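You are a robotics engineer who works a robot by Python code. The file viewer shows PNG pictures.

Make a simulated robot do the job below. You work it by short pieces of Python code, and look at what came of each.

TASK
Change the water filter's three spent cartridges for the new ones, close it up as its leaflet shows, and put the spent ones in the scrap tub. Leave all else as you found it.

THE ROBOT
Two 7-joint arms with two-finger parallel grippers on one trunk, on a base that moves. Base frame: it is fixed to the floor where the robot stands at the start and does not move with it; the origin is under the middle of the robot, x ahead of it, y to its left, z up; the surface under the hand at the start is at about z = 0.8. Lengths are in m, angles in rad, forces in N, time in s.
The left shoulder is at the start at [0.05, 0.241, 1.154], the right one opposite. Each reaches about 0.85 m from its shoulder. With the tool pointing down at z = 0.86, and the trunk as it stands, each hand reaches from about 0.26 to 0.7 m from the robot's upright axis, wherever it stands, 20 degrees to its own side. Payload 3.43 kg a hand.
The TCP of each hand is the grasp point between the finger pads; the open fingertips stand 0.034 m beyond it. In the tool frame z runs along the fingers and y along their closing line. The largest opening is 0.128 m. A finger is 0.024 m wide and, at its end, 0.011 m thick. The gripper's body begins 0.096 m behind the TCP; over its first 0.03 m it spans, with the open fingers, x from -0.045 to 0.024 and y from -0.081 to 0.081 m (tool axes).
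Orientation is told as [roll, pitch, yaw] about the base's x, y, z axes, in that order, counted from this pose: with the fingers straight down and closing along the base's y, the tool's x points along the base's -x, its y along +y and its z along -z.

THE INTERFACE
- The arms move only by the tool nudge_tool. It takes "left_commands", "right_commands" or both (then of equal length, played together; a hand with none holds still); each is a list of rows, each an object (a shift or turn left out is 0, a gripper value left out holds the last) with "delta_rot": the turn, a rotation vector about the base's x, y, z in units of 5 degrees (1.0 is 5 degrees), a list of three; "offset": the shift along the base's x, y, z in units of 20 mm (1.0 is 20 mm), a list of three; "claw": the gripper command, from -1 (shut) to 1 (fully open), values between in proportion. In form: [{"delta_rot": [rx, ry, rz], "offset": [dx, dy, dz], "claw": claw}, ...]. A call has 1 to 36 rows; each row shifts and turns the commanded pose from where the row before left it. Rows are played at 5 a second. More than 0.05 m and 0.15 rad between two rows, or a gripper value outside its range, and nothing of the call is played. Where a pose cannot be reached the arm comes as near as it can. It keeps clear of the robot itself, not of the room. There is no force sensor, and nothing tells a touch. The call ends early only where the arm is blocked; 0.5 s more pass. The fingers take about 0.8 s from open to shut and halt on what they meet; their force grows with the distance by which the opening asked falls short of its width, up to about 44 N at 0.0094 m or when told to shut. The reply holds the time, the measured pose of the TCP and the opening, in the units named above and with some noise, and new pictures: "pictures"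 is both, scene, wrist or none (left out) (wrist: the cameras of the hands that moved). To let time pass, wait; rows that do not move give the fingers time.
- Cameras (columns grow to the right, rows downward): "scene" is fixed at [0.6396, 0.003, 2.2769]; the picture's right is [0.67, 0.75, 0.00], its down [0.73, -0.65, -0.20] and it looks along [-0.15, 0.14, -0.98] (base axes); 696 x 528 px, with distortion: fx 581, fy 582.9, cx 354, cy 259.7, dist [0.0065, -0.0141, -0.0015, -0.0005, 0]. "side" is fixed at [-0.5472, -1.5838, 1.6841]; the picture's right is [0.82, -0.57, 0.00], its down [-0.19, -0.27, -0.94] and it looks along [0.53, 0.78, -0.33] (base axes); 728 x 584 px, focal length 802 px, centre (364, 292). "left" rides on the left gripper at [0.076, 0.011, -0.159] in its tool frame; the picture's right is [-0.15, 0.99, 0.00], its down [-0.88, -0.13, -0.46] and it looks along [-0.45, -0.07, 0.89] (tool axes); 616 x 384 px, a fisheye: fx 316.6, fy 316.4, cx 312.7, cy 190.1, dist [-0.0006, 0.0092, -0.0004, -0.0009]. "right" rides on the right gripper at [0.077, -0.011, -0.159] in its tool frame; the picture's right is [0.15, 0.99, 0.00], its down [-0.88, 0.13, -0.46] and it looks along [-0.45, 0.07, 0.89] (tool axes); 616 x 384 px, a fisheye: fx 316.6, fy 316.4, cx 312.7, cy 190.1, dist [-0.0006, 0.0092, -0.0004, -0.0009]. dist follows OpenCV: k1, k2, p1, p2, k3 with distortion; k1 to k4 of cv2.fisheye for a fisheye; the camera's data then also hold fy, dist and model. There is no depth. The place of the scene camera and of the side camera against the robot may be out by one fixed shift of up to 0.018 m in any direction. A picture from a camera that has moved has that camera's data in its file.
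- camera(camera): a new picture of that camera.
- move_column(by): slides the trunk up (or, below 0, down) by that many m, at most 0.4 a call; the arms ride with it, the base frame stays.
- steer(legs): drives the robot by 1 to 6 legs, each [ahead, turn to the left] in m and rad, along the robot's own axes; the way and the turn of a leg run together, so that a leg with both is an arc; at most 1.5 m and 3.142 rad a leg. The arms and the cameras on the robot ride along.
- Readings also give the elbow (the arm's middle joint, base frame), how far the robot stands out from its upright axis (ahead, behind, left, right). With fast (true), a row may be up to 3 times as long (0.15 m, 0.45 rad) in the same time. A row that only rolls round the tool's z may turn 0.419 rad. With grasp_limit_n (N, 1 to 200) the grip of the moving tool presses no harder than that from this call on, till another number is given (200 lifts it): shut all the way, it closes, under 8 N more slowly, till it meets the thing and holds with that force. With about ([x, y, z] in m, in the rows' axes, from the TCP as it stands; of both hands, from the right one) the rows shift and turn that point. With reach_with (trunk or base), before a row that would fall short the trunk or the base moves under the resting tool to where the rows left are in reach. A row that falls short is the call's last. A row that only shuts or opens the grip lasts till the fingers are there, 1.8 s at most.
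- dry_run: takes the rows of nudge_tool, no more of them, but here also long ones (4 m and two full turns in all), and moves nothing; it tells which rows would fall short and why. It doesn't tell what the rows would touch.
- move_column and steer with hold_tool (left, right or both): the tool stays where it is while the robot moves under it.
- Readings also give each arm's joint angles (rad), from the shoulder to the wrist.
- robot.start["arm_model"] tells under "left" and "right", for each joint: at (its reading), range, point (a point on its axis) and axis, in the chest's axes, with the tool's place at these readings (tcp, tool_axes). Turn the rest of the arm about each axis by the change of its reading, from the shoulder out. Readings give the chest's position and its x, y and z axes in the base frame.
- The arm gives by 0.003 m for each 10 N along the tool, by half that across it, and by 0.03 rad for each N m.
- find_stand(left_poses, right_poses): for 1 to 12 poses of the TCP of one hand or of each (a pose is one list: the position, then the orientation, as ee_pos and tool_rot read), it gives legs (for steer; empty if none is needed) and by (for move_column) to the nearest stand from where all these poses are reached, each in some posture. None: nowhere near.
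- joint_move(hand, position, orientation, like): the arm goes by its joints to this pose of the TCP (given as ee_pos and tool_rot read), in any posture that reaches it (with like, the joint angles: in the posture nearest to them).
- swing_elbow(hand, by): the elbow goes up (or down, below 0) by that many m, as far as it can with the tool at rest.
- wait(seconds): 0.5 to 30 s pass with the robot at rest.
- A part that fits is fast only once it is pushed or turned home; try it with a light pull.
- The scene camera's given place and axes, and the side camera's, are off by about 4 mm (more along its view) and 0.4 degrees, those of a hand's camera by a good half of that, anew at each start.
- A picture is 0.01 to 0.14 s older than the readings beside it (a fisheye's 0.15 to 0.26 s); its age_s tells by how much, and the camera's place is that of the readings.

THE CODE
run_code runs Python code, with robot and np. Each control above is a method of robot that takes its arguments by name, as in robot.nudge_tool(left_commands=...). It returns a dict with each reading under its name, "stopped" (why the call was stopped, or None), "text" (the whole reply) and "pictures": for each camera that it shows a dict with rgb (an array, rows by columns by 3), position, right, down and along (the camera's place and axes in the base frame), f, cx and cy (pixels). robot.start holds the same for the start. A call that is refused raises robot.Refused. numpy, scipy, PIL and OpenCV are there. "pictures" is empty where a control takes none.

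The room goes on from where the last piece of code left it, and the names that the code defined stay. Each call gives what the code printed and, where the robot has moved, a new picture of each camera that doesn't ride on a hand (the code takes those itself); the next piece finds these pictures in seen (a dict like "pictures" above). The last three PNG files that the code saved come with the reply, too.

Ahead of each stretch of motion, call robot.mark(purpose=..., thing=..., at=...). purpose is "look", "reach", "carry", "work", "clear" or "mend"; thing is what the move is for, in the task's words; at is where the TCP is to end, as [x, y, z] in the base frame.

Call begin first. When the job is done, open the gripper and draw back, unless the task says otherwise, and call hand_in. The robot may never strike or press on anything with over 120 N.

Request:
begin()

```text
The code runs in /workdir/runs/start0.
time_s: 0.0
left_ee_pos: [0.4017, 0.3136, 1.1091]
left_tool_rot: [-0.001, -0.001, -0.002]
left_opening: 0.1278
left_joint angles: [-0.358, 2.309, 0.588, 1.812, 2.26, -1.51, 0.571]
left_elbow: [0.1424, 0.4631, 1.3495]
right_ee_pos: [0.4308, -0.0907, 1.1933]
right_tool_rot: [0.001, -0.002, 0.0]
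right_opening: 0.1277
right_joint angles: [2.189, 0.377, -1.555, 1.395, 2.114, -1.89, 1.114]
right_elbow: [0.2916, -0.3373, 1.3227]
trunk travel left (down, up): [-0.325, 0.076]
robot x, y, heading: [-0.0018, -0.0019, 0.002]
stands out: [0.476, 0.28, 0.538, 0.398]
chest position: [0.0, 0.0007, 1.1533]
chest axes: [[1.0, 0.0, 0.0], [0.0, 1.0, 0.0], [0.0, 0.0, 1.0]]
at 0 s; pictures: scene, side
```

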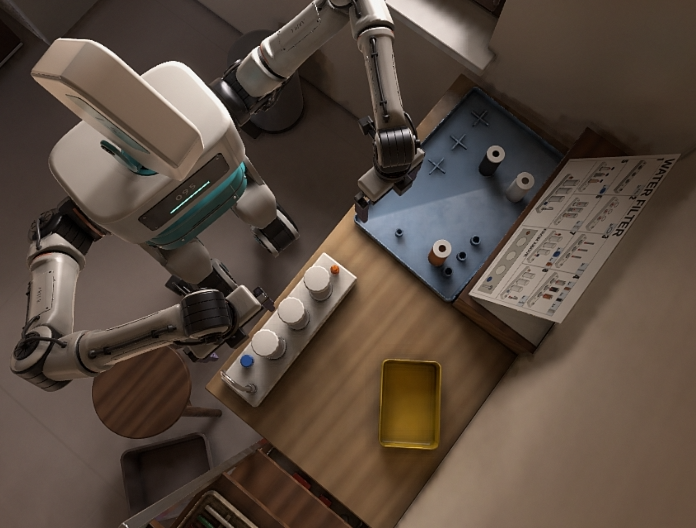

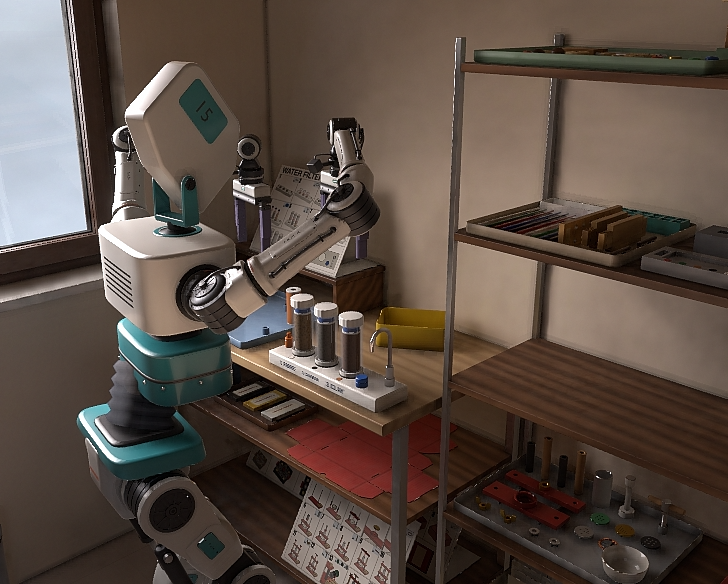

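```python
from PIL import Image
import cv2, json
print(robot.start.keys())
print(robot.start['arm_model'])
P={}
for c in ['scene','side','left','right']:
    r=robot.camera(camera=c)
    P[c]=r['pictures'][c]
    print(c,{k:v for k,v in P[c].items() if k!='rgb'})
    Image.fromarray(P[c]['rgb']).save(f'{c}0.png')
def crop(p,box,s,name):
    im=Image.fromarray(p['rgb'] if isinstance(p,dict) else p).crop(box)
    im=im.resize((int(im.width*s),int(im.height*s)),Image.LANCZOS); im.save(name)
crop(P['scene'],(460,140,696,340),5,'a.png')
Image.fromarray(P['left']['rgb']).resize((1232,768),Image.LANCZOS).save('b.png')
Image.fromarray(P['right']['rgb']).resize((1232,768),Image.LANCZOS).save('c.png')
```

```text
dict_keys(['stopped', 'text', 'time_s', 'left_ee_pos', 'left_tool_rot', 'left_opening', 'left_joint angles', 'left_elbow', 'right_ee_pos', 'right_tool_rot', 'right_opening', 'right_joint angles', 'right_elbow', 'trunk travel left (down, up)', 'robot x, y, heading', 'stands out', 'chest position', 'chest axes', 'pictures', 'arm_model'])
{'left': {'at': [-0.35744, 2.30977, 0.58835, 1.81183, 2.2602, -1.51058, 0.57125], 'range': [[-1.15192, 2.96706], [-0.40143, 2.56563], [-2.56563, 2.56563], [0.03491, 2.51327], [-2.86234, 2.86234], [-2.00713, 2.00713], [-3.00197, 3.00197]], 'point': [[0.05, 0.1768, 0.0], [0.05, 0.2412, 0.0], [0.0719, 0.3099, 0.0587], [0.1415, 0.4628, 0.1975], [0.2311, 0.4236, 0.2044], [0.4025, 0.3136, 0.1921], [0.4025, 0.3136, 0.1371]], 'axis': [[0.0, -1.0, 0.0], [0.9368, 0.0, -0.3499], [-0.2357, -0.7392, -0.6309], [0.3048, 0.5603, -0.7702], [-0.8399, 0.5394, 0.0601], [-0.5404, -0.8414, -0.0001], [-0.0002, 0.0, 1.0]], 'slides': [False, False, False, False, False, False, False], 'tcp': [0.4025, 0.3136, -0.0439], 'tool_axes': [[-1.0, -0.0004, -0.0002], [-0.0004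, 1.0, 0.0], [0.0002, 0.0, -1.0]]}, 'right': {'at': [2.18899, 0.37629, -1.55561, 1.39399, 2.11394, -1.89089, 1.11335], 'range': [[-1.15192, 2.96706], [-0.40143, 2.56563], [-2.56563, 2.56563], [0.03491, 2.51327], [-2.86234, 2.86234], [-2.00713, 2.00713], [-3.00197, 3.00197]], 'point': [[0.05, -0.1767, 0.0], [0.05, -0.2411, 0.0], [0.1205, -0.2753, 0.0501], [0.2908, -0.3365, 0.1716], [0.3449, -0.2653, 0.2118], [0.4305, -0.0917, 0.2764], [0.4306, -0.0917, 0.2214]], 'axis': [[0.0, -1.0, 0.0], [0.5795, 0.0, -0.815], [0.7579, -0.3675, 0.5389], [-0.584, -0.0142, 0.8116], [0.4194, 0.8508, 0.3166], [0.8968, -0.4424, 0.0008], [0.0017, 0.0015, -1.0]], 'slides': [False, False, False, False, False, False, False], 'tcp': [0.4309, -0.0914, 0.0404], 'tool_axes': [[-1.0, 0.0009, -0.0016], [0.0009, 1.0, 0.0015], [0.0017, 0.0015, -1.0]]}}
scene {'position': array([0.6396, 0.003 , 2.2769]), 'right': array([0.6664, 0.7456, 0.    ]), 'down': array([ 0.7301, -0.6526, -0.2026]), 'along': array([-0.151 ,  0.135 , -0.9793]), 'f': 581.0, 'cx': 354.0, 'cy': 259.7, 'fy': 582.9, 'dist': array([ 0.0065, -0.0141, -0.0015, -0.0005,  0.    ]), 'model': 'radial', 'age_s': 0.072}
side {'position': array([-0.5472, -1.5838,  1.6841]), 'right': array([ 0.8241, -0.5664,  0.    ]), 'down': array([-0.1876, -0.2729, -0.9436]), 'along': array([ 0.5344,  0.7776, -0.3311]), 'f': 802.3, 'cx': 364.0, 'cy': 292.0, 'age_s': 0.064}
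left {'position': array([0.3245, 0.3254, 1.2692]), 'right': array([1.453e-01, 9.894e-01, 2.000e-04]), 'down': array([ 0.8815, -0.1295,  0.4541]), 'along': array([ 0.4493, -0.0659, -0.8909]), 'f': 316.6, 'cx': 312.7, 'cy': 190.1, 'fy': 316.4, 'dist': array([-0.0006,  0.0092, -0.0004, -0.0009]), 'model': 'fisheye', 'age_s': 0.17}
right {'position': array([ 0.3549, -0.1027,  1.3527]), 'right': array([-0.1459,  0.9893,  0.0012]), 'down': array([0.8795, 0.1291, 0.4582]), 'along': array([ 0.453 ,  0.0679, -0.8889]), 'f': 316.6, 'cx': 312.7, 'cy': 190.1, 'fy': 316.4, 'dist': array([-0.0006,  0.0092, -0.0004, -0.0009]), 'model': 'fisheye', 'age_s': 0.171}
at 0 s; pictures: a.png, b.png, c.png
```

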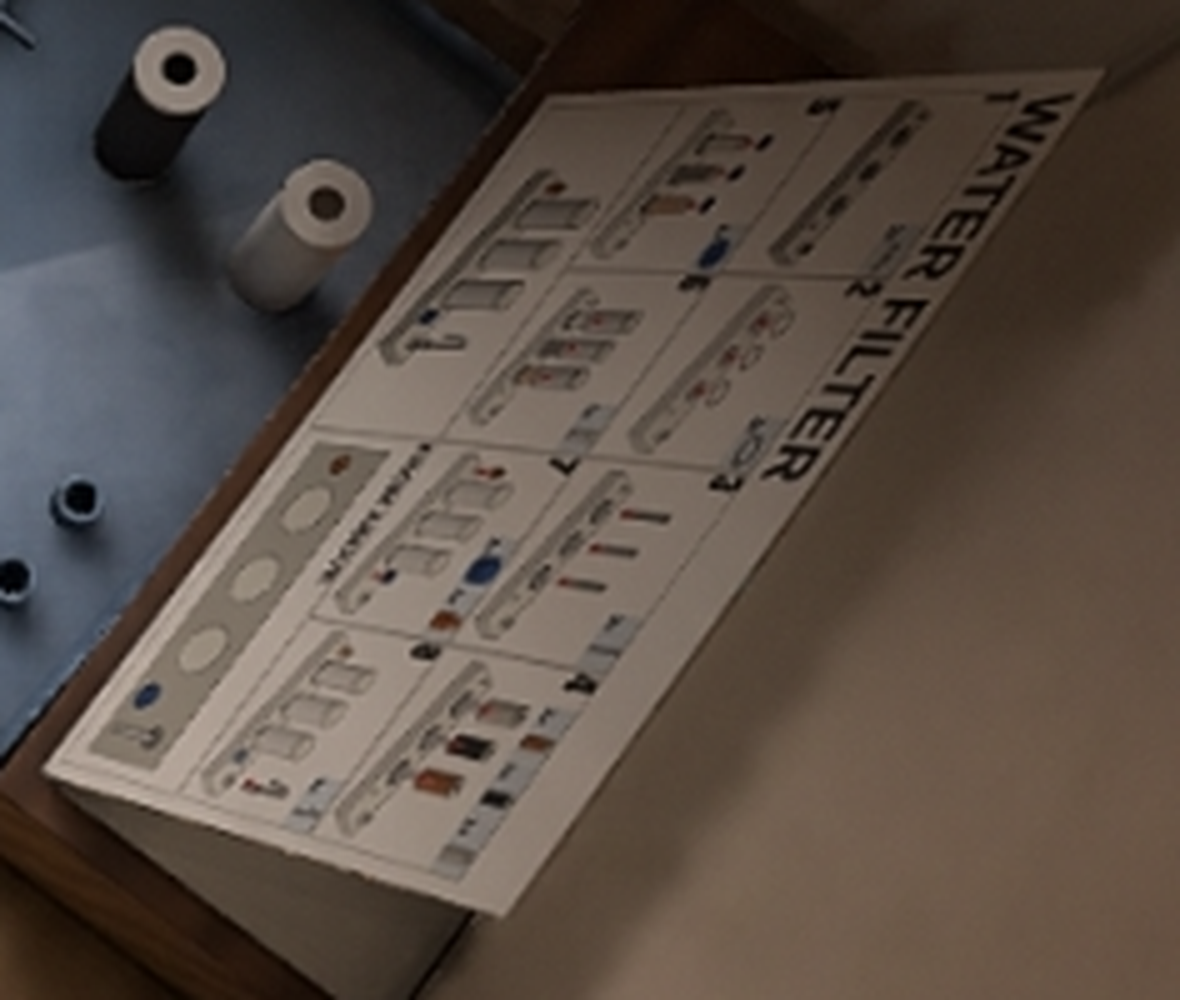

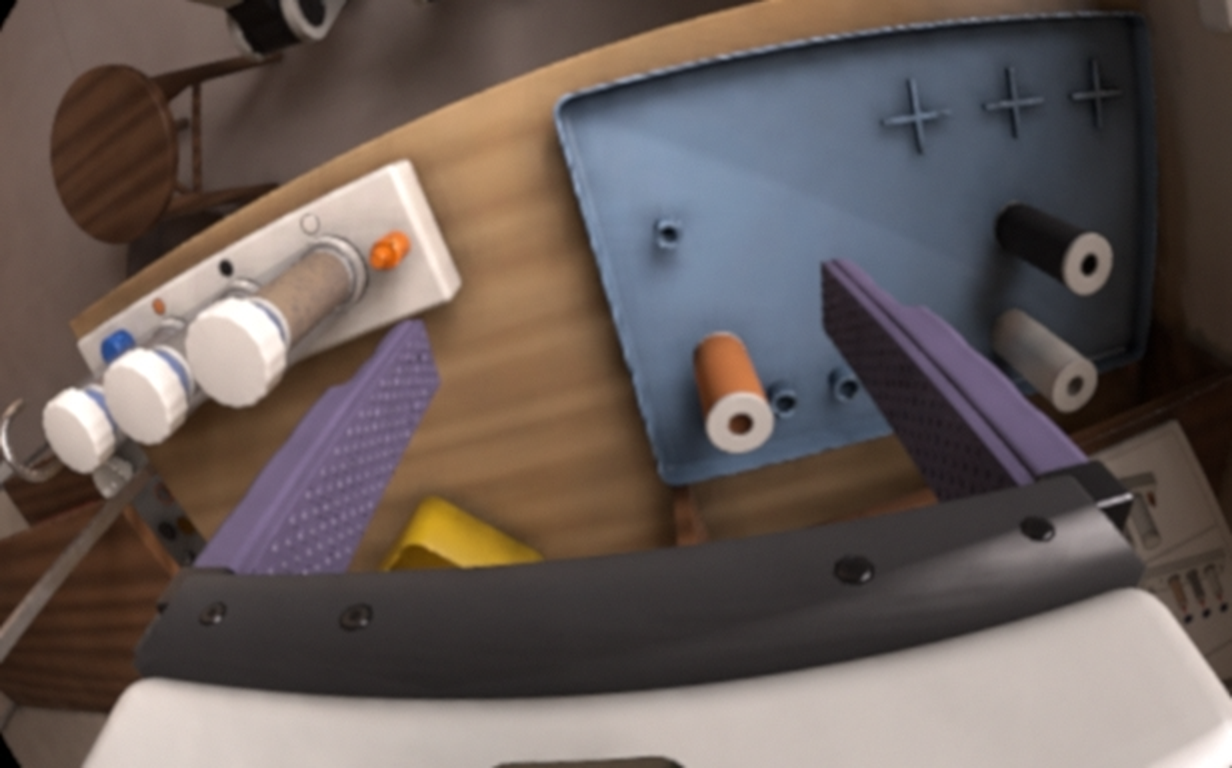

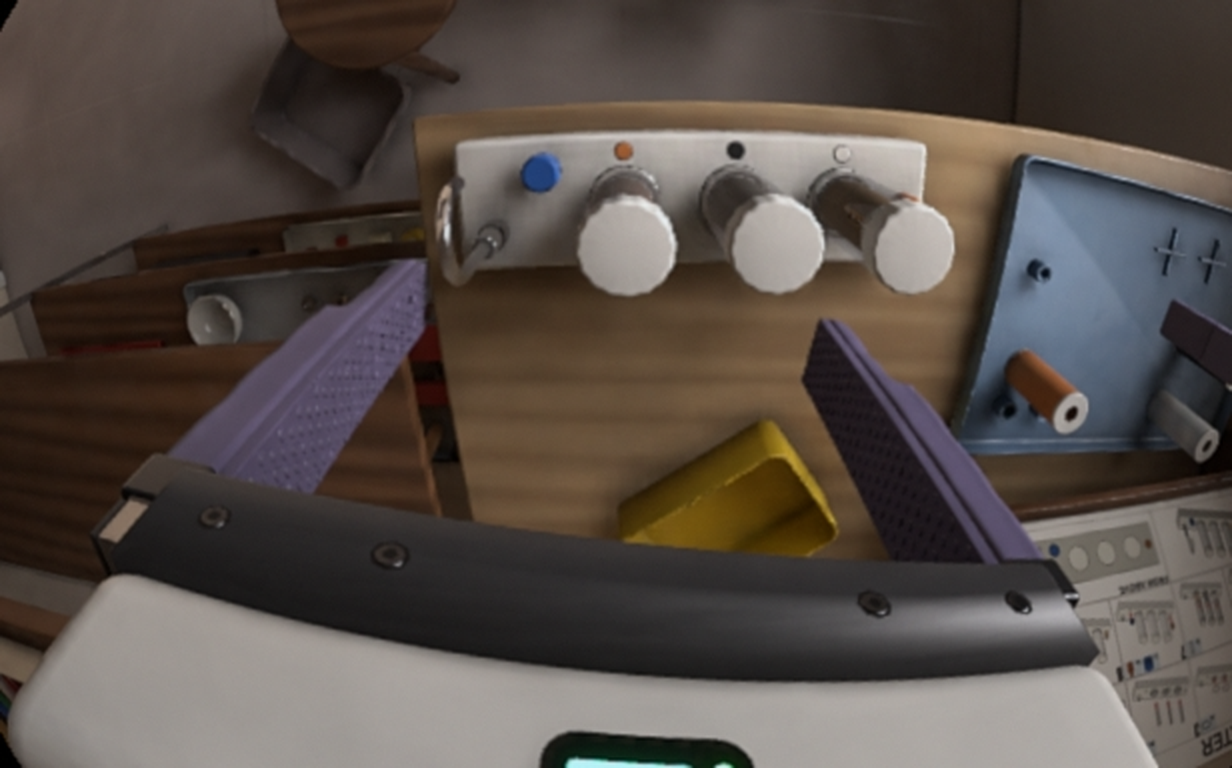

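```python
def avg(c,n=12):
    ps=[robot.camera(camera=c)['pictures'][c] for i in range(n)]
    p=dict(ps[-1]); p['rgb']=np.mean([q['rgb'].astype(float) for q in ps],0).clip(0,255).astype(np.uint8)
    for k in ['position','right','down','along']:
        p[k]=np.mean([q[k] for q in ps],0)
    return p
S0=avg('scene',16); D0=avg('side',16)
src=np.float32([[460+1102/5,140+68/5],[460+503/5,140+917/5],[460+45/5,140+772/5],[460+548/5,140+97/5]])
W,H=1600,1150
M=cv2.getPerspectiveTransform(src,np.float32([[0,0],[W,0],[W,H],[0,H]]))
w=cv2.warpPerspective(S0['rgb'],M,(W,H),flags=cv2.INTER_LANCZOS4)
w=(np.clip(w.astype(float)/150,0,1)*255).astype(np.uint8)
Image.fromarray(w).save('a.png')
crop(D0,(255,265,425,425),7,'b.png')
crop(S0,(205,240,375,420),6,'c.png')
```

```text
at 0 s; pictures: a.png, b.png, c.png
```

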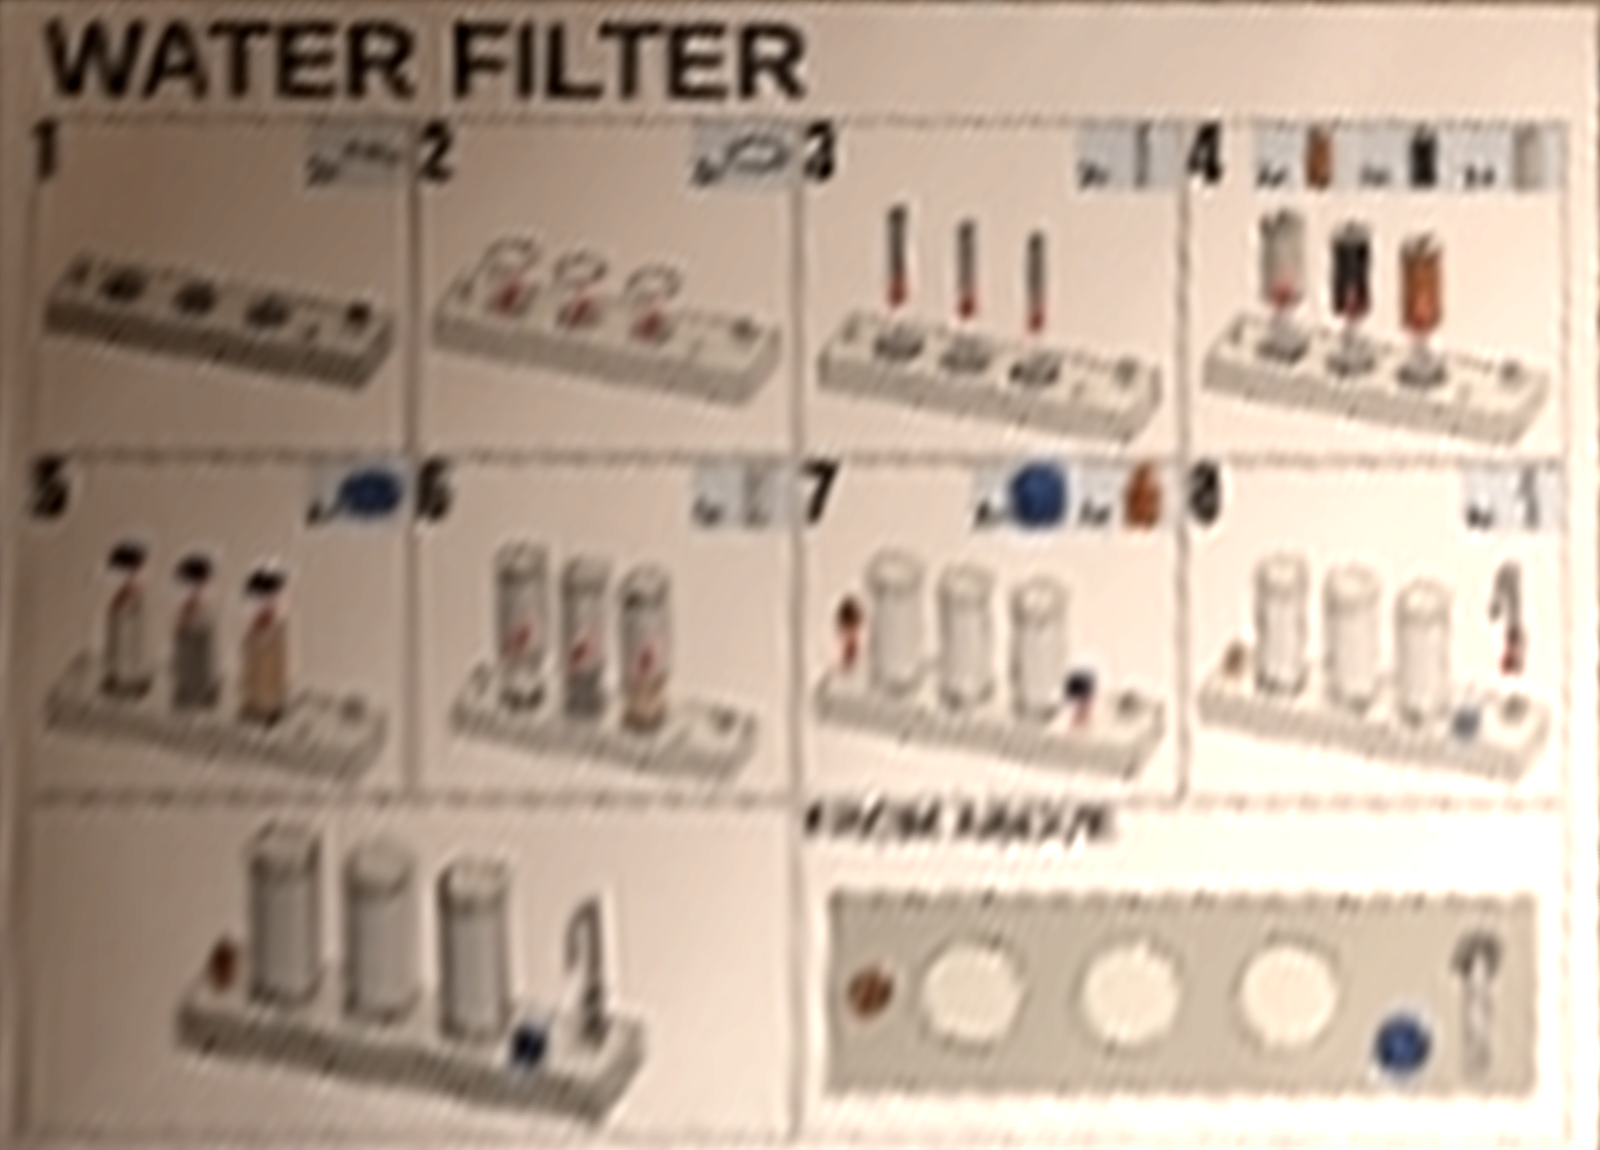

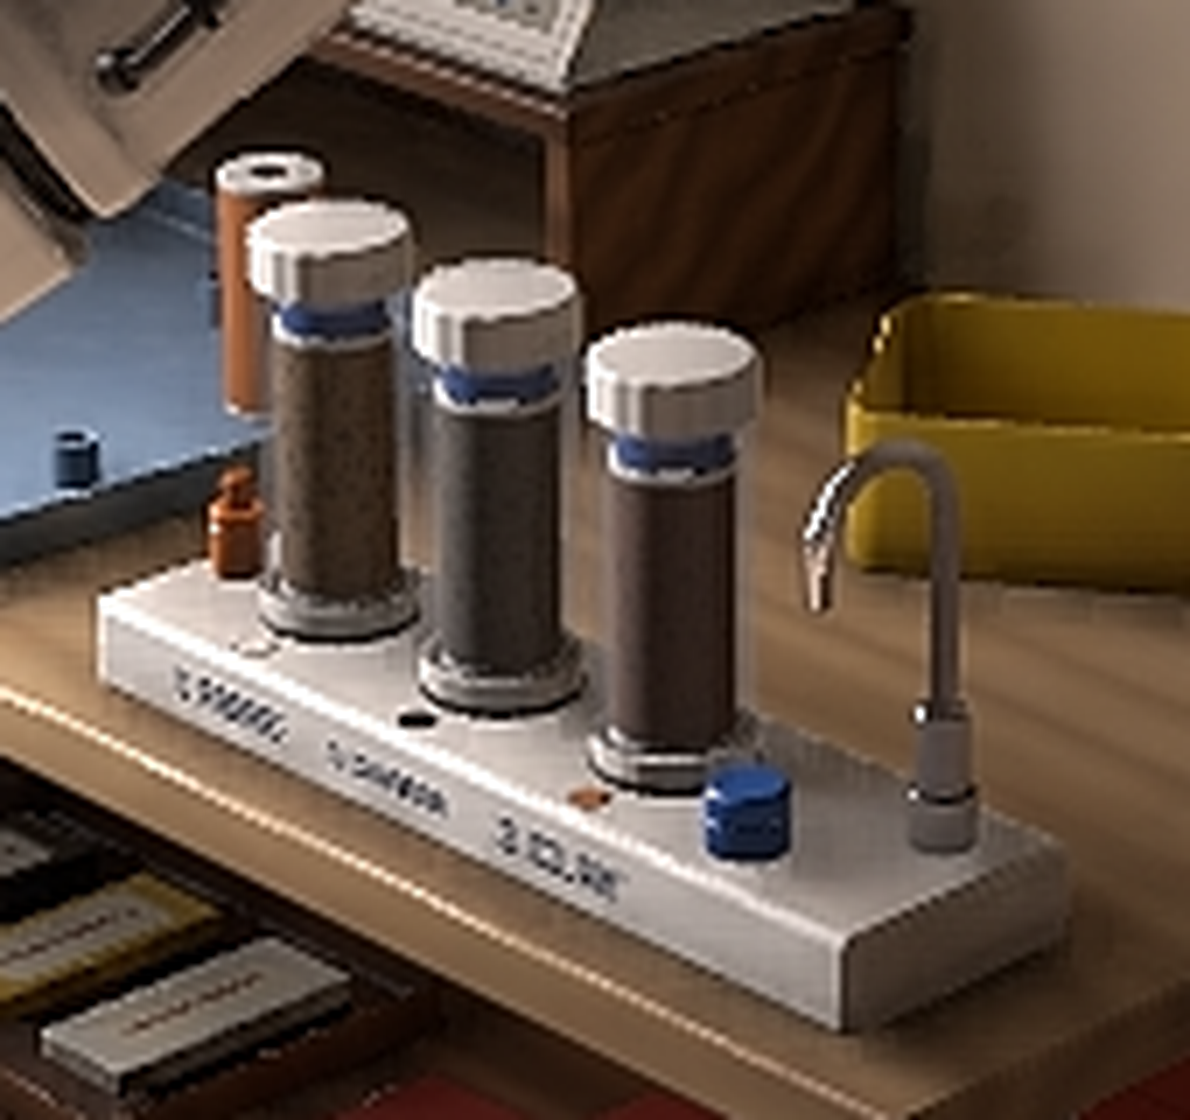

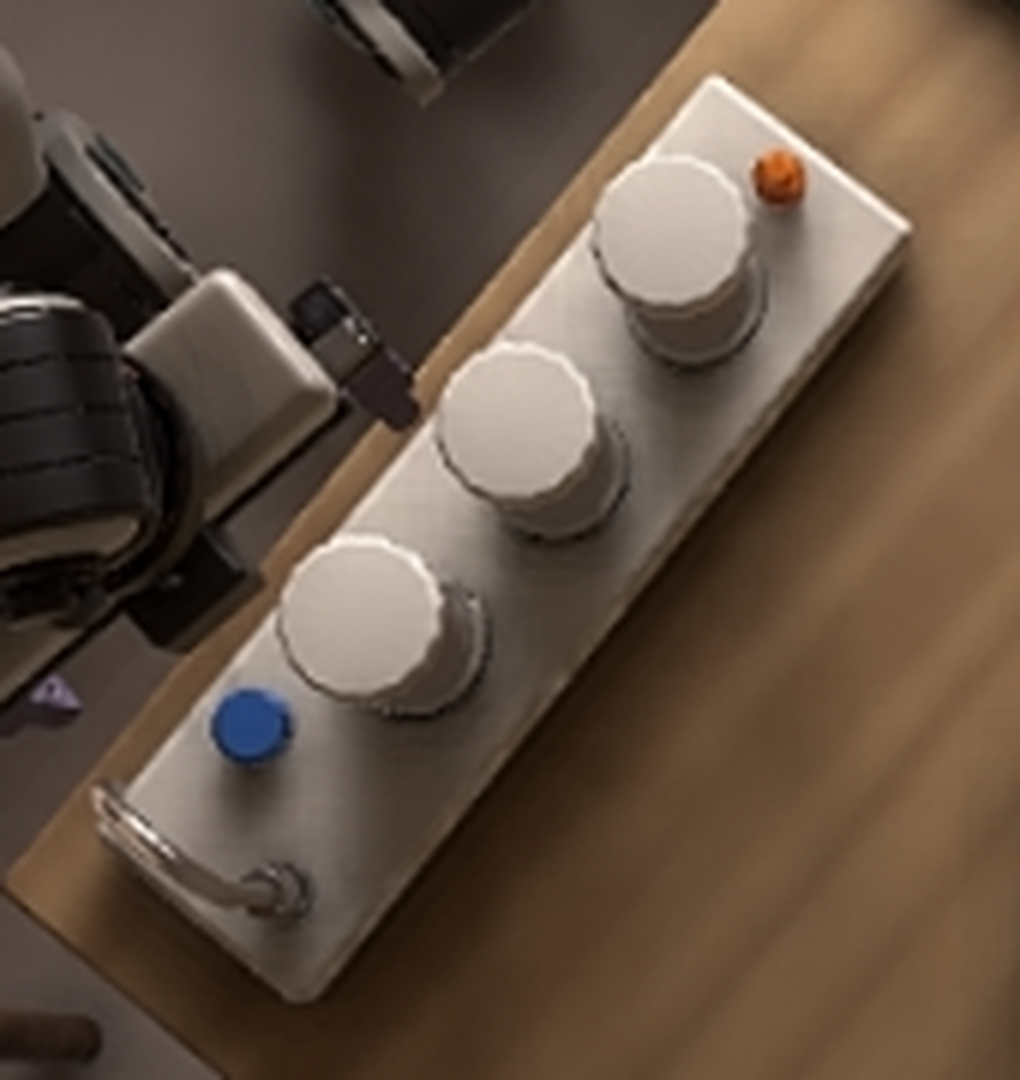

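```python
from scipy.spatial.transform import Rotation as Rot
from scipy.optimize import least_squares
def camR(p):
    R=np.array([p['right'],p['down'],p['along']],float)
    u,s,vt=np.linalg.svd(R); return u@vt
def Kof(p): return np.array([[p['f'],0,p['cx']],[0,p.get('fy',p['f']),p['cy']],[0,0,1.]])
def proj(p,X):
    X=np.atleast_2d(np.array(X,float)); c=(X-p['position'])@camR(p).T
    m=p.get('model')
    if m=='fisheye':
        r=np.hypot(c[:,0],c[:,1]); th=np.arctan2(r,c[:,2]); k=p['dist']
        td=th*(1+k[0]*th**2+k[1]*th**4+k[2]*th**6+k[3]*th**8); s=td/np.maximum(r,1e-12)
        return np.c_[p['f']*c[:,0]*s+p['cx'],p['fy']*c[:,1]*s+p['cy']]
    d=np.array(p['dist'],float) if m=='radial' else np.zeros(5)
    return cv2.projectPoints(c.reshape(-1,1,3),np.zeros(3),np.zeros(3),Kof(p),d)[0].reshape(-1,2)
def ray(p,uv):
    m=p.get('model')
    if m=='fisheye':
        x=(uv[0]-p['cx'])/p['f']; y=(uv[1]-p['cy'])/p['fy']; td=np.hypot(x,y); th=td; k=p['dist']
        for i in range(20): th=td/(1+k[0]*th**2+k[1]*th**4+k[2]*th**6+k[3]*th**8)
        v=np.array([x/td*np.sin(th),y/td*np.sin(th),np.cos(th)])
    else:
        d=np.array(p['dist'],float) if m=='radial' else np.zeros(5)
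        q=cv2.undistortPoints(np.array([[uv]],float),Kof(p),d).ravel(); v=np.array([q[0],q[1],1]); v/=np.linalg.norm(v)
    return v@camR(p)
def onz(p,uv,z):
    d=ray(p,uv); return p['position']+d*(z-p['position'][2])/d[2]
def tri(obs):
    A=np.zeros((3,3)); b=np.zeros(3)
    for p,uv in obs:
        d=ray(p,uv); M=np.eye(3)-np.outer(d,d); A+=M; b+=M@p['position']
    X=np.linalg.solve(A,b)
    r=least_squares(lambda X:np.concatenate([proj(p,X)[0]-uv for p,uv in obs]),X)
    return r.x,np.round(r.fun,1)
np.set_printoptions(precision=4,suppress=True,linewidth=160)
L0=avg('left',10); R0=avg('right',10)
sc=lambda x,y:(205+x/6-.5,240+y/6-.5)
sd=lambda x,y:(255+x/7-.5,265+y/7-.5)
hf=lambda x,y:(x/2-.5,y/2-.5)
pts={'H1':[sc(671,229),sd(330,226),hf(228,352),hf(914,248)],
'H2':[sc(517,420),sd(497,287),hf(136,396),hf(778,244)],
'H3':[sc(360,616),sd(674,352),hf(72,430),hf(627,247)]}
for k,v in pts.items():
    print(k,'all',tri(list(zip([S0,D0,L0,R0],v))),'fixed',tri(list(zip([S0,D0],v[:2]))),'hands',tri(list(zip([L0,R0],v[2:]))))
crop(R0,(200,50,490,160),5,'a.png')
crop(L0,(270,10,590,250),4.5,'b.png')
crop(S0,(350,80,570,310),5,'c.png')
```

```text
H1 all (array([0.4161, 0.0898, 0.9928]), array([ 0.1,  0.1,  1.9,  1.1,  0.3,  1.7,  1.3, -2.4])) fixed (array([0.4144, 0.0908, 0.9952]), array([-0.1, -1. ,  1.1,  0.2])) hands (array([0.4169, 0.0891, 0.9914]), array([ 0.7,  1.9,  0.2, -2.3]))
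H2 all (array([0.4315, 0.0006, 0.9942]), array([-0.1, -0.2,  1.8,  0.7,  0.4,  1.8,  0.9, -2.1])) fixed (array([0.4303, 0.0016, 0.9955]), array([-0.1, -1. ,  1.1,  0.1])) hands (array([0.4321, 0.    , 0.9931]), array([ 0.7,  1.9,  0.1, -1.9]))
H3 all (array([ 0.4479, -0.0875,  0.9942]), array([ 0.4, -0.6,  1.8,  0.6,  0.2,  2.1,  0.6, -2.1])) fixed (array([ 0.4464, -0.0874,  0.9957]), array([-0.1, -1.1,  1.3,  0.1])) hands (array([ 0.4487, -0.088 ,  0.9927]), array([ 0.8,  2.1,  0. , -1.9]))
at 0 s; pictures: a.png, b.png, c.png
```

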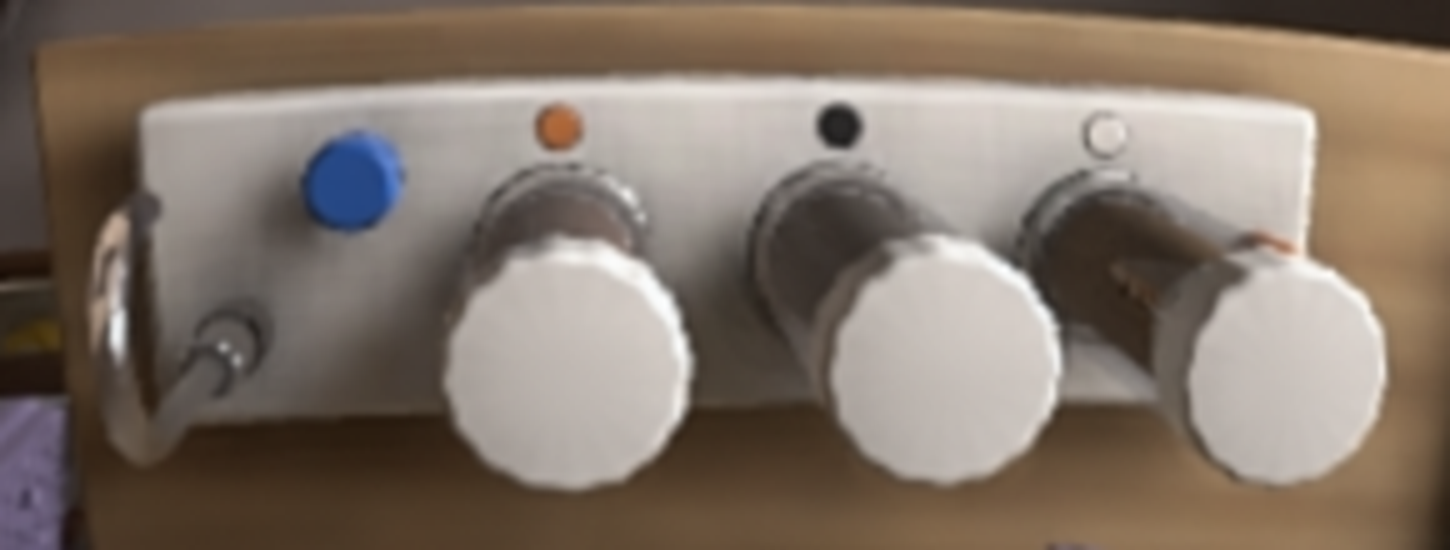

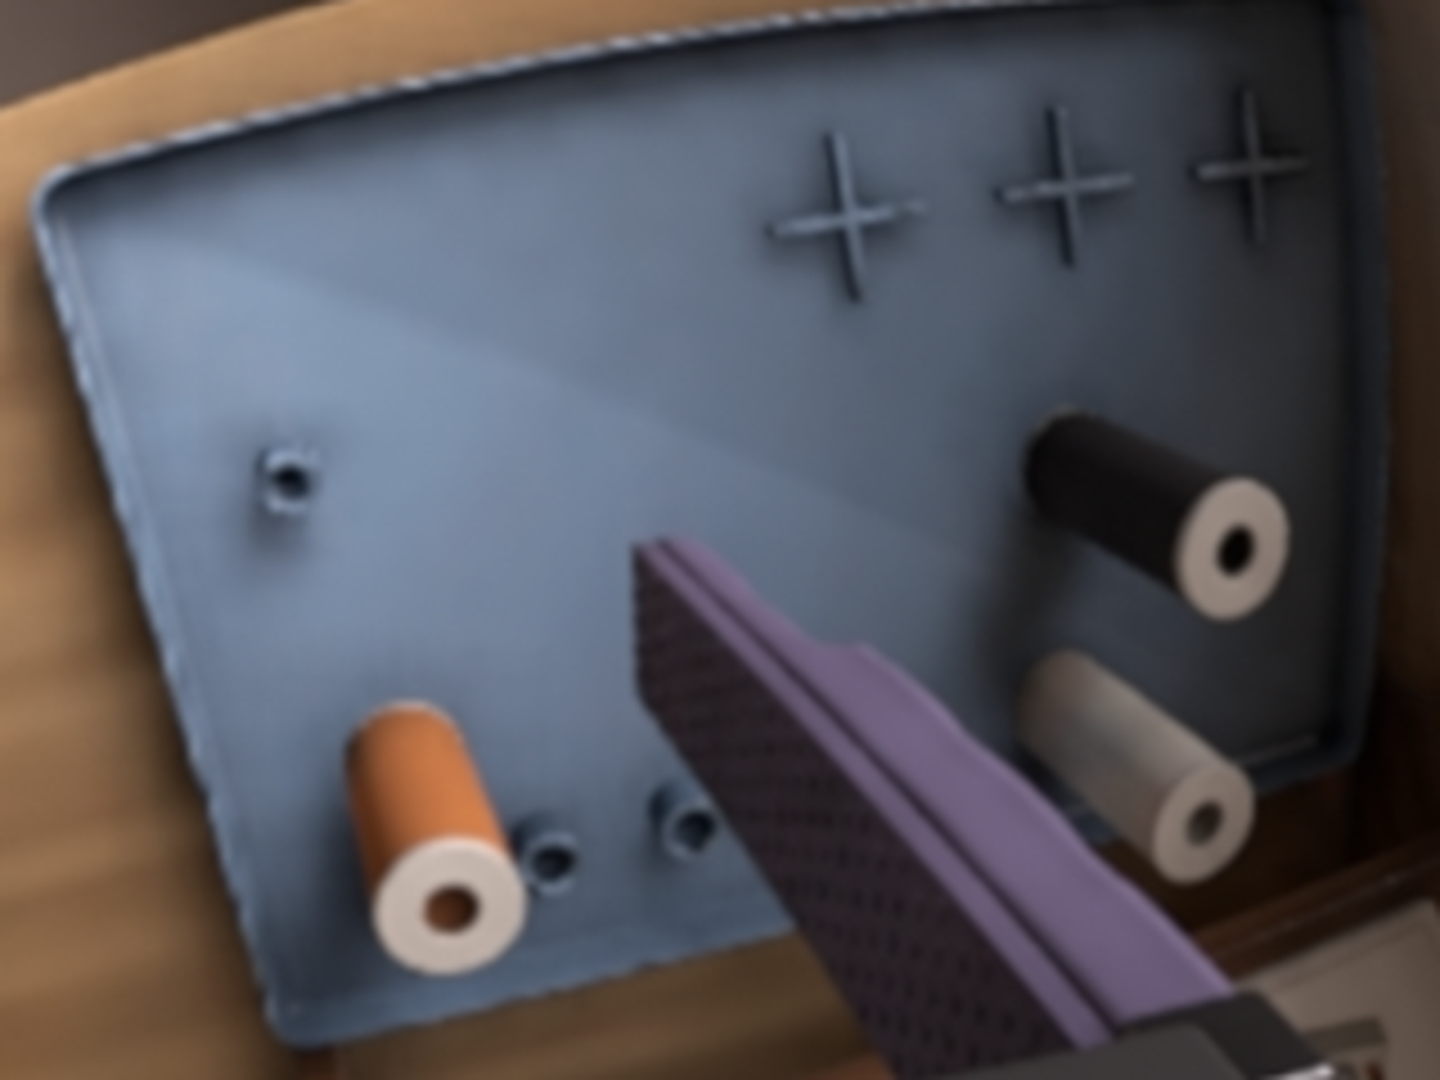

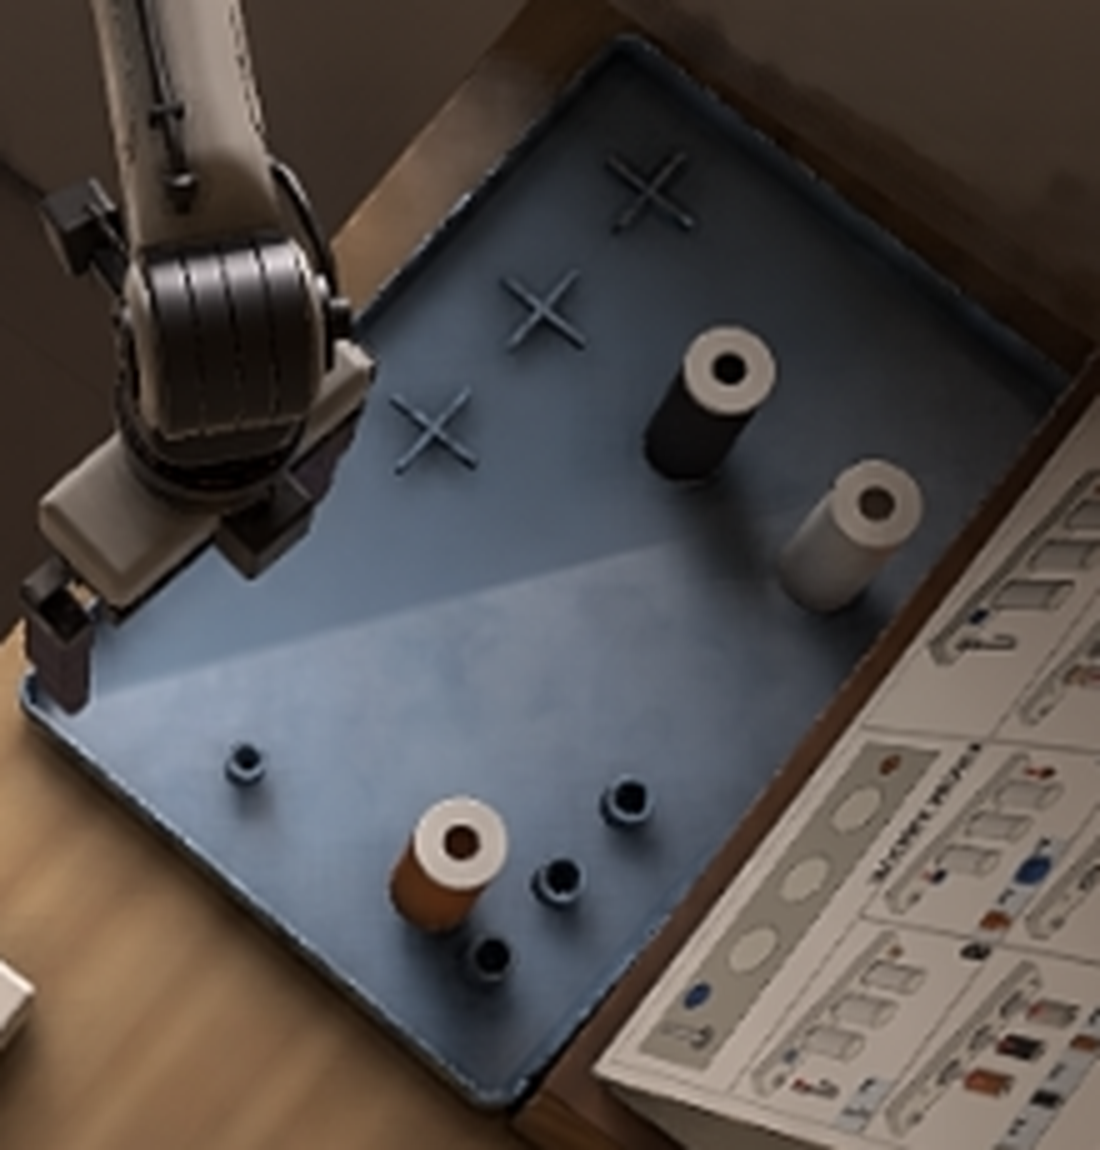

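```python
s2=lambda x,y:(350+x/5-.5,80+y/5-.5)
l2=lambda x,y:(270+x/4.5-.5,10+y/4.5-.5)
r2=lambda x,y:(200+x/5-.5,50+y/5-.5)
print('orange',tri([(S0,s2(461,843)),(L0,l2(450,907)),(D0,sd(270,173)),(R0,hf(1071,412))]))
print('black',tri([(S0,s2(730,369)),(L0,l2(1233,549))]))
print('white',tri([(S0,s2(876,503)),(L0,l2(1203,821)),(R0,hf(1206,443))]))
for n,a,b in [('x1',(434,429),(848,217)),('x2',(543,310),(1065,188)),('x3',(650,191),(1252,168)),('sock',(245,760),(290,481))]:
    print(n,tri([(S0,s2(*a)),(L0,l2(*b))]))
print('base corners')
print(tri([(S0,sc(714,76)),(D0,sd(100,597)),(R0,r2(1312,112)),(L0,hf(405,161))]))
print(tri([(S0,sc(910,228)),(L0,hf(461,285))]))
print(tri([(S0,sc(300,1000)),(D0,sd(1068,845))]))
print(tri([(D0,sd(845,940)),(R0,r2(143,112))]))
print('dots',tri([(D0,sd(589,799)),(R0,r2(559,127)),(L0,hf(159,305))]),tri([(D0,sd(417,720)),(R0,r2(839,125)),(L0,hf(227,267))]),tri([(D0,sd(252,647)),(R0,r2(1105,133)),(L0,hf(310,223))]))
print('knob',tri([(S0,sc(250,725)),(D0,sd(749,783)),(R0,r2(348,188))]))
print('inlet',tri([(S0,sc(778,175)),(D0,sd(236,473))]))
print('spout top',tri([(S0,sc(140,845)),(D0,sd(895,442))]))
print('table corner',tri([(S0,sc(6,885)),(R0,r2(38,50))]), onz(S0,sc(6,885),0.8))
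for uv in [(382,359),(441,362),(439,449),(379,446)]: print('tub',onz(S0,uv,0.86))
for uv in [(469,294),(560,323),(680,153),(570,159)]: print('leaflet',onz(S0,uv,0.92),onz(S0,uv,1.2))
print('leaf bottom corner',tri([(S0,(469,294)),(D0,sd(565,85))]))
crop(D0,(215,150,475,420),4.5,'a.png')
crop(S0,(180,230,560,528),3.5,'b.png')
```

```text
orange (array([0.5488, 0.3693, 0.9087]), array([ 0.3, -0.1, -0.1,  0.2,  2. ,  0.4,  1.3, -1.1]))
black (array([0.4619, 0.6363, 0.908 ]), array([ 0.1, -0.4, -0.2,  0.1]))
white (array([0.562 , 0.6424, 0.9056]), array([ 0.7,  0.1, -0.8,  0.2,  1.2, -0.6]))
x1 (array([0.3673, 0.5425, 0.804 ]), array([ 0.1, -0.3, -0.2,  0.1]))
x2 (array([0.3573, 0.6321, 0.8057]), array([ 0. , -0.4, -0.2,  0.2]))
x3 (array([0.3468, 0.7217, 0.8083]), array([-0.1, -0.4, -0.2,  0.2]))
sock (array([0.4367, 0.3398, 0.8202]), array([ 0.3, -0.1, -0.2, -0.1]))
base corners
(array([0.351 , 0.1617, 0.8325]), array([ 1.4, -1. ,  1.2,  2.3,  2. , -1.8, -1. ,  1.6]))
(array([0.4527, 0.1781, 0.8153]), array([ 0.2,  0. , -0.1, -0.1]))
(array([ 0.5232, -0.2139,  0.8391]), array([-0.1, -1.4,  1.4, -0. ]))
(array([ 0.4203, -0.2297,  0.8405]), array([ 2. , -0.5,  0.8, -1.2]))
dots (array([ 0.4083, -0.0954,  0.8429]), array([ 2.4, -0.8,  0.6, -2.1,  0.7,  0.5])) (array([ 0.3928, -0.0068,  0.8422]), array([ 2.6, -0.3,  0.9, -2. ,  0.5,  0.5])) (array([0.3765, 0.0819, 0.8422]), array([ 2.8, -0.3,  1. , -2.2,  0.6,  0.5]))
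knob (array([ 0.4337, -0.1571,  0.866 ]), array([ 0.7, -0.1,  2.6, -0.7,  0.6, -1.7]))
inlet (array([0.405 , 0.1468, 0.8811]), array([-0.2, -1.7,  1.9,  0.3]))
spout top (array([ 0.4574, -0.1992,  0.9972]), array([-0.1, -0.6,  0.7,  0. ]))
table corner (array([ 0.4074, -0.2811,  0.8037]), array([ 0.5, -0.1, -0.3, -0.2])) [ 0.4062 -0.2828  0.8   ]
tub [0.6474 0.0865 0.86  ]
tub [0.7472 0.1874 0.86  ]
tub [0.889  0.0464 0.86  ]
tub [ 0.7906 -0.0535  0.86  ]
leaflet [0.6724 0.3373 0.92  ] [0.6656 0.2683 1.2   ]
leaflet [0.8629 0.448  0.92  ] [0.8168 0.3562 1.2   ]
leaflet [0.7686 0.9711 0.92  ] [0.742  0.7713 1.2   ]
leaflet [0.5975 0.7566 0.92  ] [0.6062 0.6011 1.2   ]
leaf bottom corner (array([0.6706, 0.3345, 0.9354]), array([-0.1, -0.7,  1. ,  0.1]))
at 0 s; pictures: a.png, b.png
```

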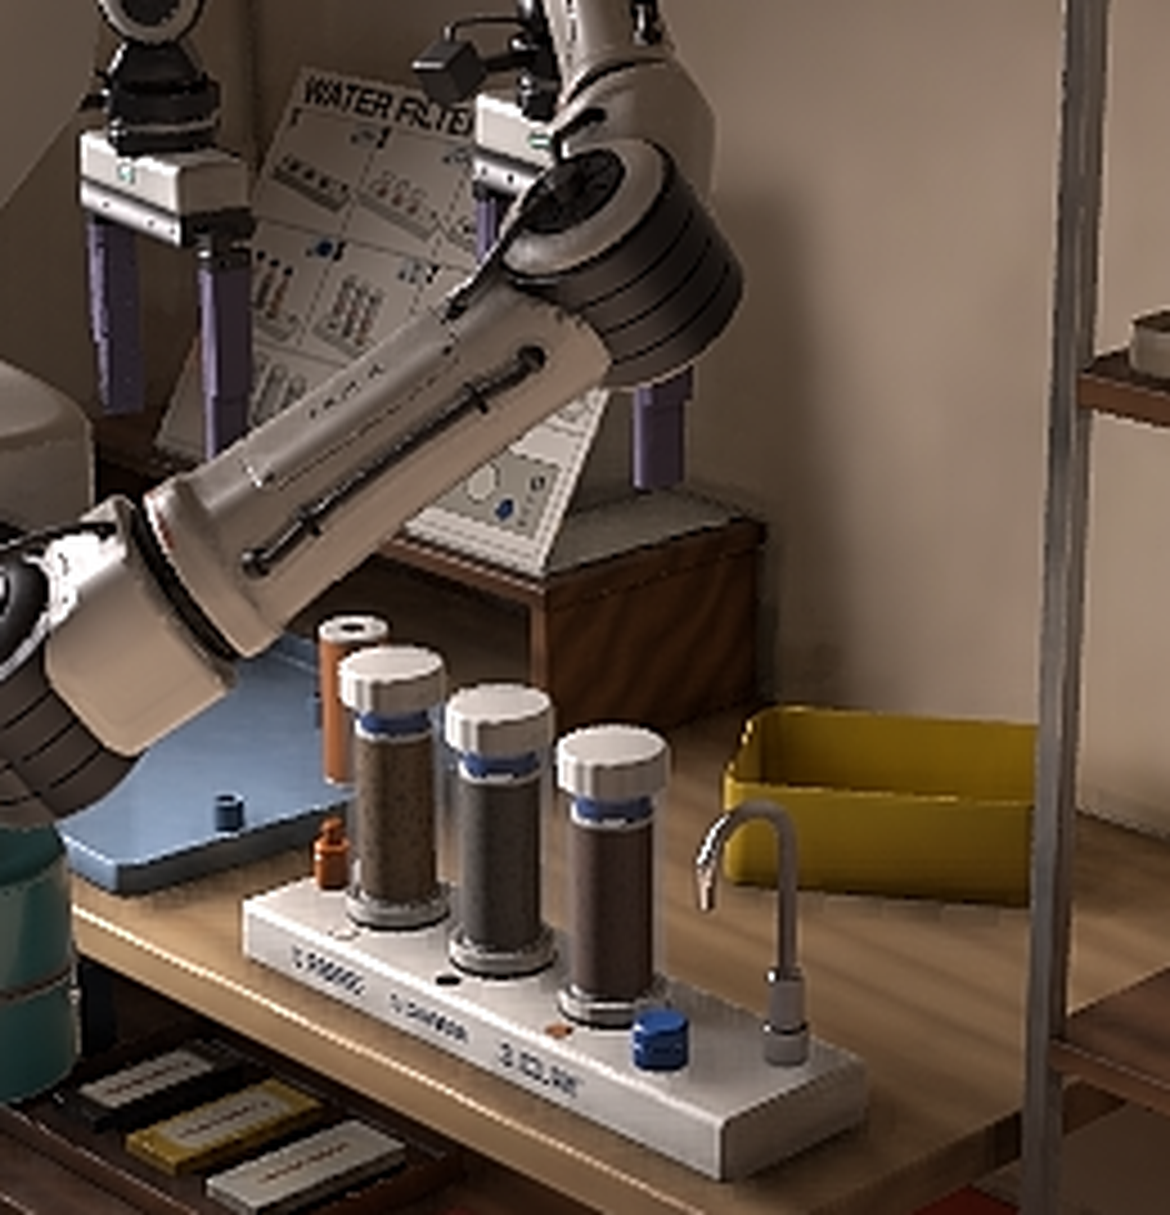

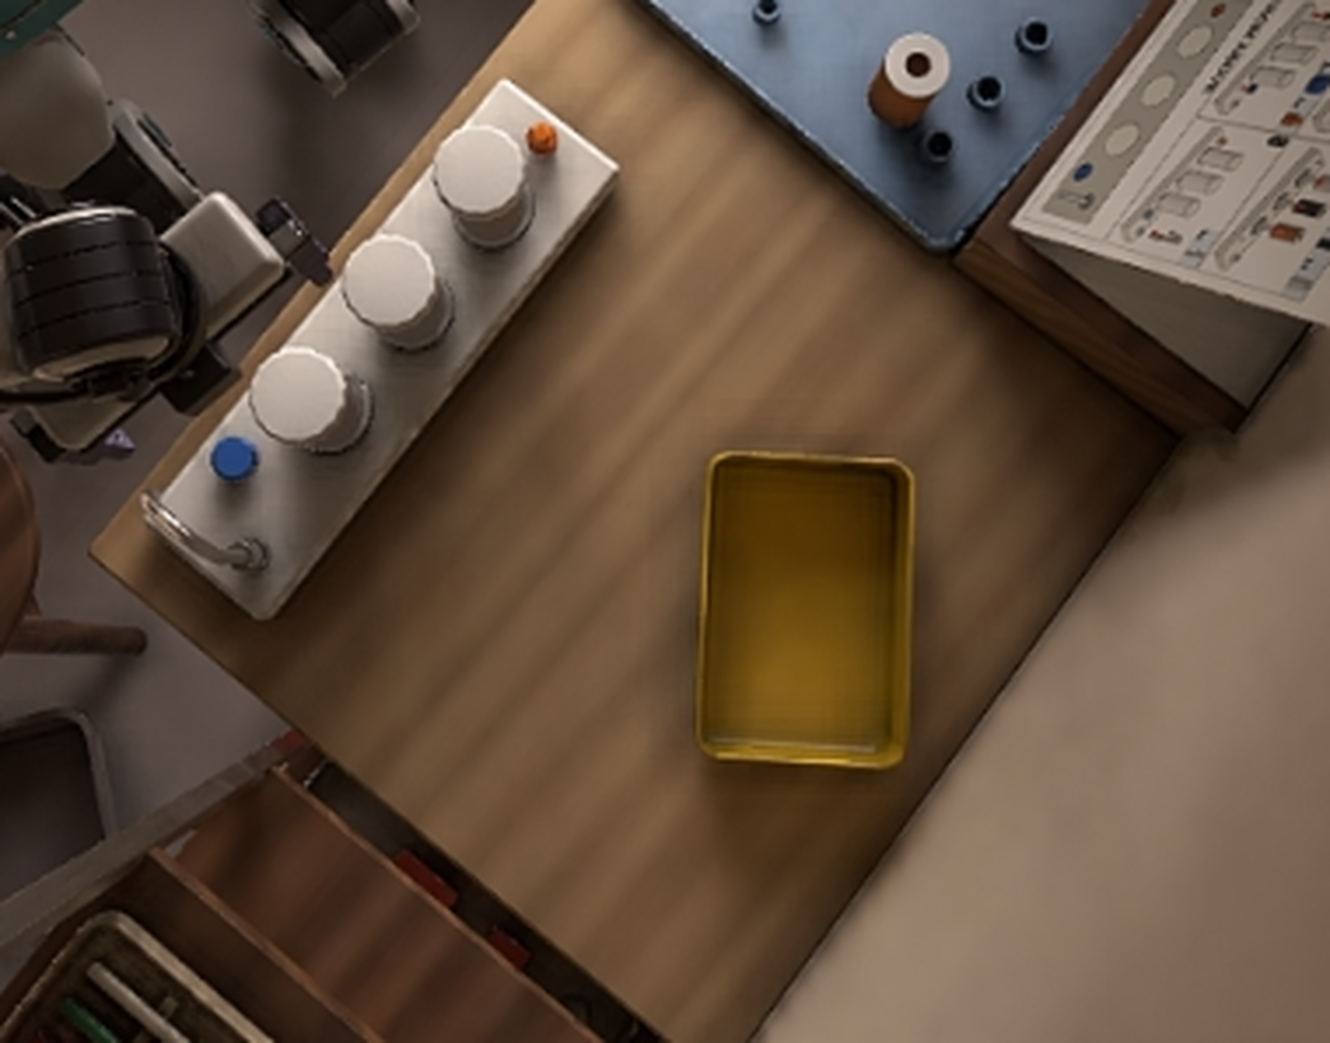

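```python
r=robot.camera(camera='left'); print(r.keys()); print(r['text'])
print('post',tri([(S0,(258,444)),(D0,(448,400))]), tri([(S0,(130,518)),(D0,(456,200))]))
print('wheel',onz(S0,(277,240),0.1),onz(S0,(290,250),0.1))
print('tub corners',tri([(S0,(180+712/3.5,230+457/3.5)),(D0,(215+726/4.5,150+780/4.5))]),tri([(S0,(180+905/3.5,230+463/3.5)),(D0,(215+765/4.5,150+711/4.5))]))
def Rtool(rpy): return Rot.from_euler('xyz',rpy).as_matrix()@np.diag([-1.,1,-1])
def ori(yaw,tilt=0):  # degrees; tilt>0: fingers point outward along the yaw direction
    return Rot.from_euler('z',yaw,degrees=True)*Rot.from_euler('y',-tilt,degrees=True)
def dry(hand,targets):
    p=np.array(robot.start[hand+'_ee_pos']); R=Rot.from_euler('xyz',robot.start[hand+'_tool_rot'])
    rows=[]
    for q,Q in targets:
        rows.append({'offset':list((np.array(q)-p)/0.02),'delta_rot':list((Q*R.inv()).as_rotvec(degrees=True)/5)}); p=np.array(q);R=Q
    return robot.dry_run(**{hand+'_commands':rows})
r=dry('left',[([0.56,0.64,1.0],ori(38,15)),([0.562,0.642,0.885],ori(38,15))]); print(r.keys(),r['text'])
print(dry('left',[([0.56,0.64,1.0],ori(38,0)),([0.562,0.642,0.885],ori(38,0))])['text'])
print(dry('right',[([0.6,0.0,1.05],ori(25,30)),([0.74,0.04,0.89],ori(40,50))])['text'])
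print(dry('right',[([0.416,0.09,1.12],ori(10,0)),([0.416,0.09,0.94],ori(10,0))])['text'])
print(dry('left',[([0.448,-0.088,1.12],ori(10,0)),([0.448,-0.088,0.94],ori(10,0))])['text'])
```

```text
dict_keys(['stopped', 'text', 'taken', 'pictures'])
taken
post (array([ 0.5976, -0.2724,  0.8028]), array([ 0. ,  0.3, -0.3,  0. ])) (array([ 0.5503, -0.3811,  1.323 ]), array([ -0.4, -12.2,  17.1,  -2.5]))
wheel [0.0487 0.1334 0.1   ] [0.1119 0.1452 0.1   ]
tub corners (array([0.6493, 0.0881, 0.8711]), array([-0.2, -1.6,  1.9,  0.1])) (array([0.7425, 0.1822, 0.8676]), array([-0. , -0.4,  0.5,  0. ]))
dict_keys(['stopped', 'text', 'left hand would fall short', 'pictures']) left hand would fall short: row 2 (row 2: joint 1, 5 at its end (1 is at the shoulder); short by 0.029 m and 0.0 rad; another posture of the arm reaches the last pose; with reach_with the robot looks for a place from which the rows are in reach)
left hand would fall short: row 1, 2 (row 1: joint 1 at its end (1 is at the shoulder); short by 0.056 m and 0.105 rad; no clear posture reaches the last pose from here; it does with the base 0.2 m ahead and 0.0 to the left; it does with the tool turned by [0.332, -0.419, 0.0] rad about the base axes; with reach_with the robot looks for a place from which the rows are in reach)
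every row is in reach
every row is in reach
left hand would fall short: row 1, 2 (row 1: joint 2 at its end (1 is at the shoulder); short by 0.227 m and 0.087 rad; the last pose is in reach with the trunk moved by 0.05 m; with reach_with the robot looks for a place from which the rows are in reach)
at 0 s; pictures: scene, side
```

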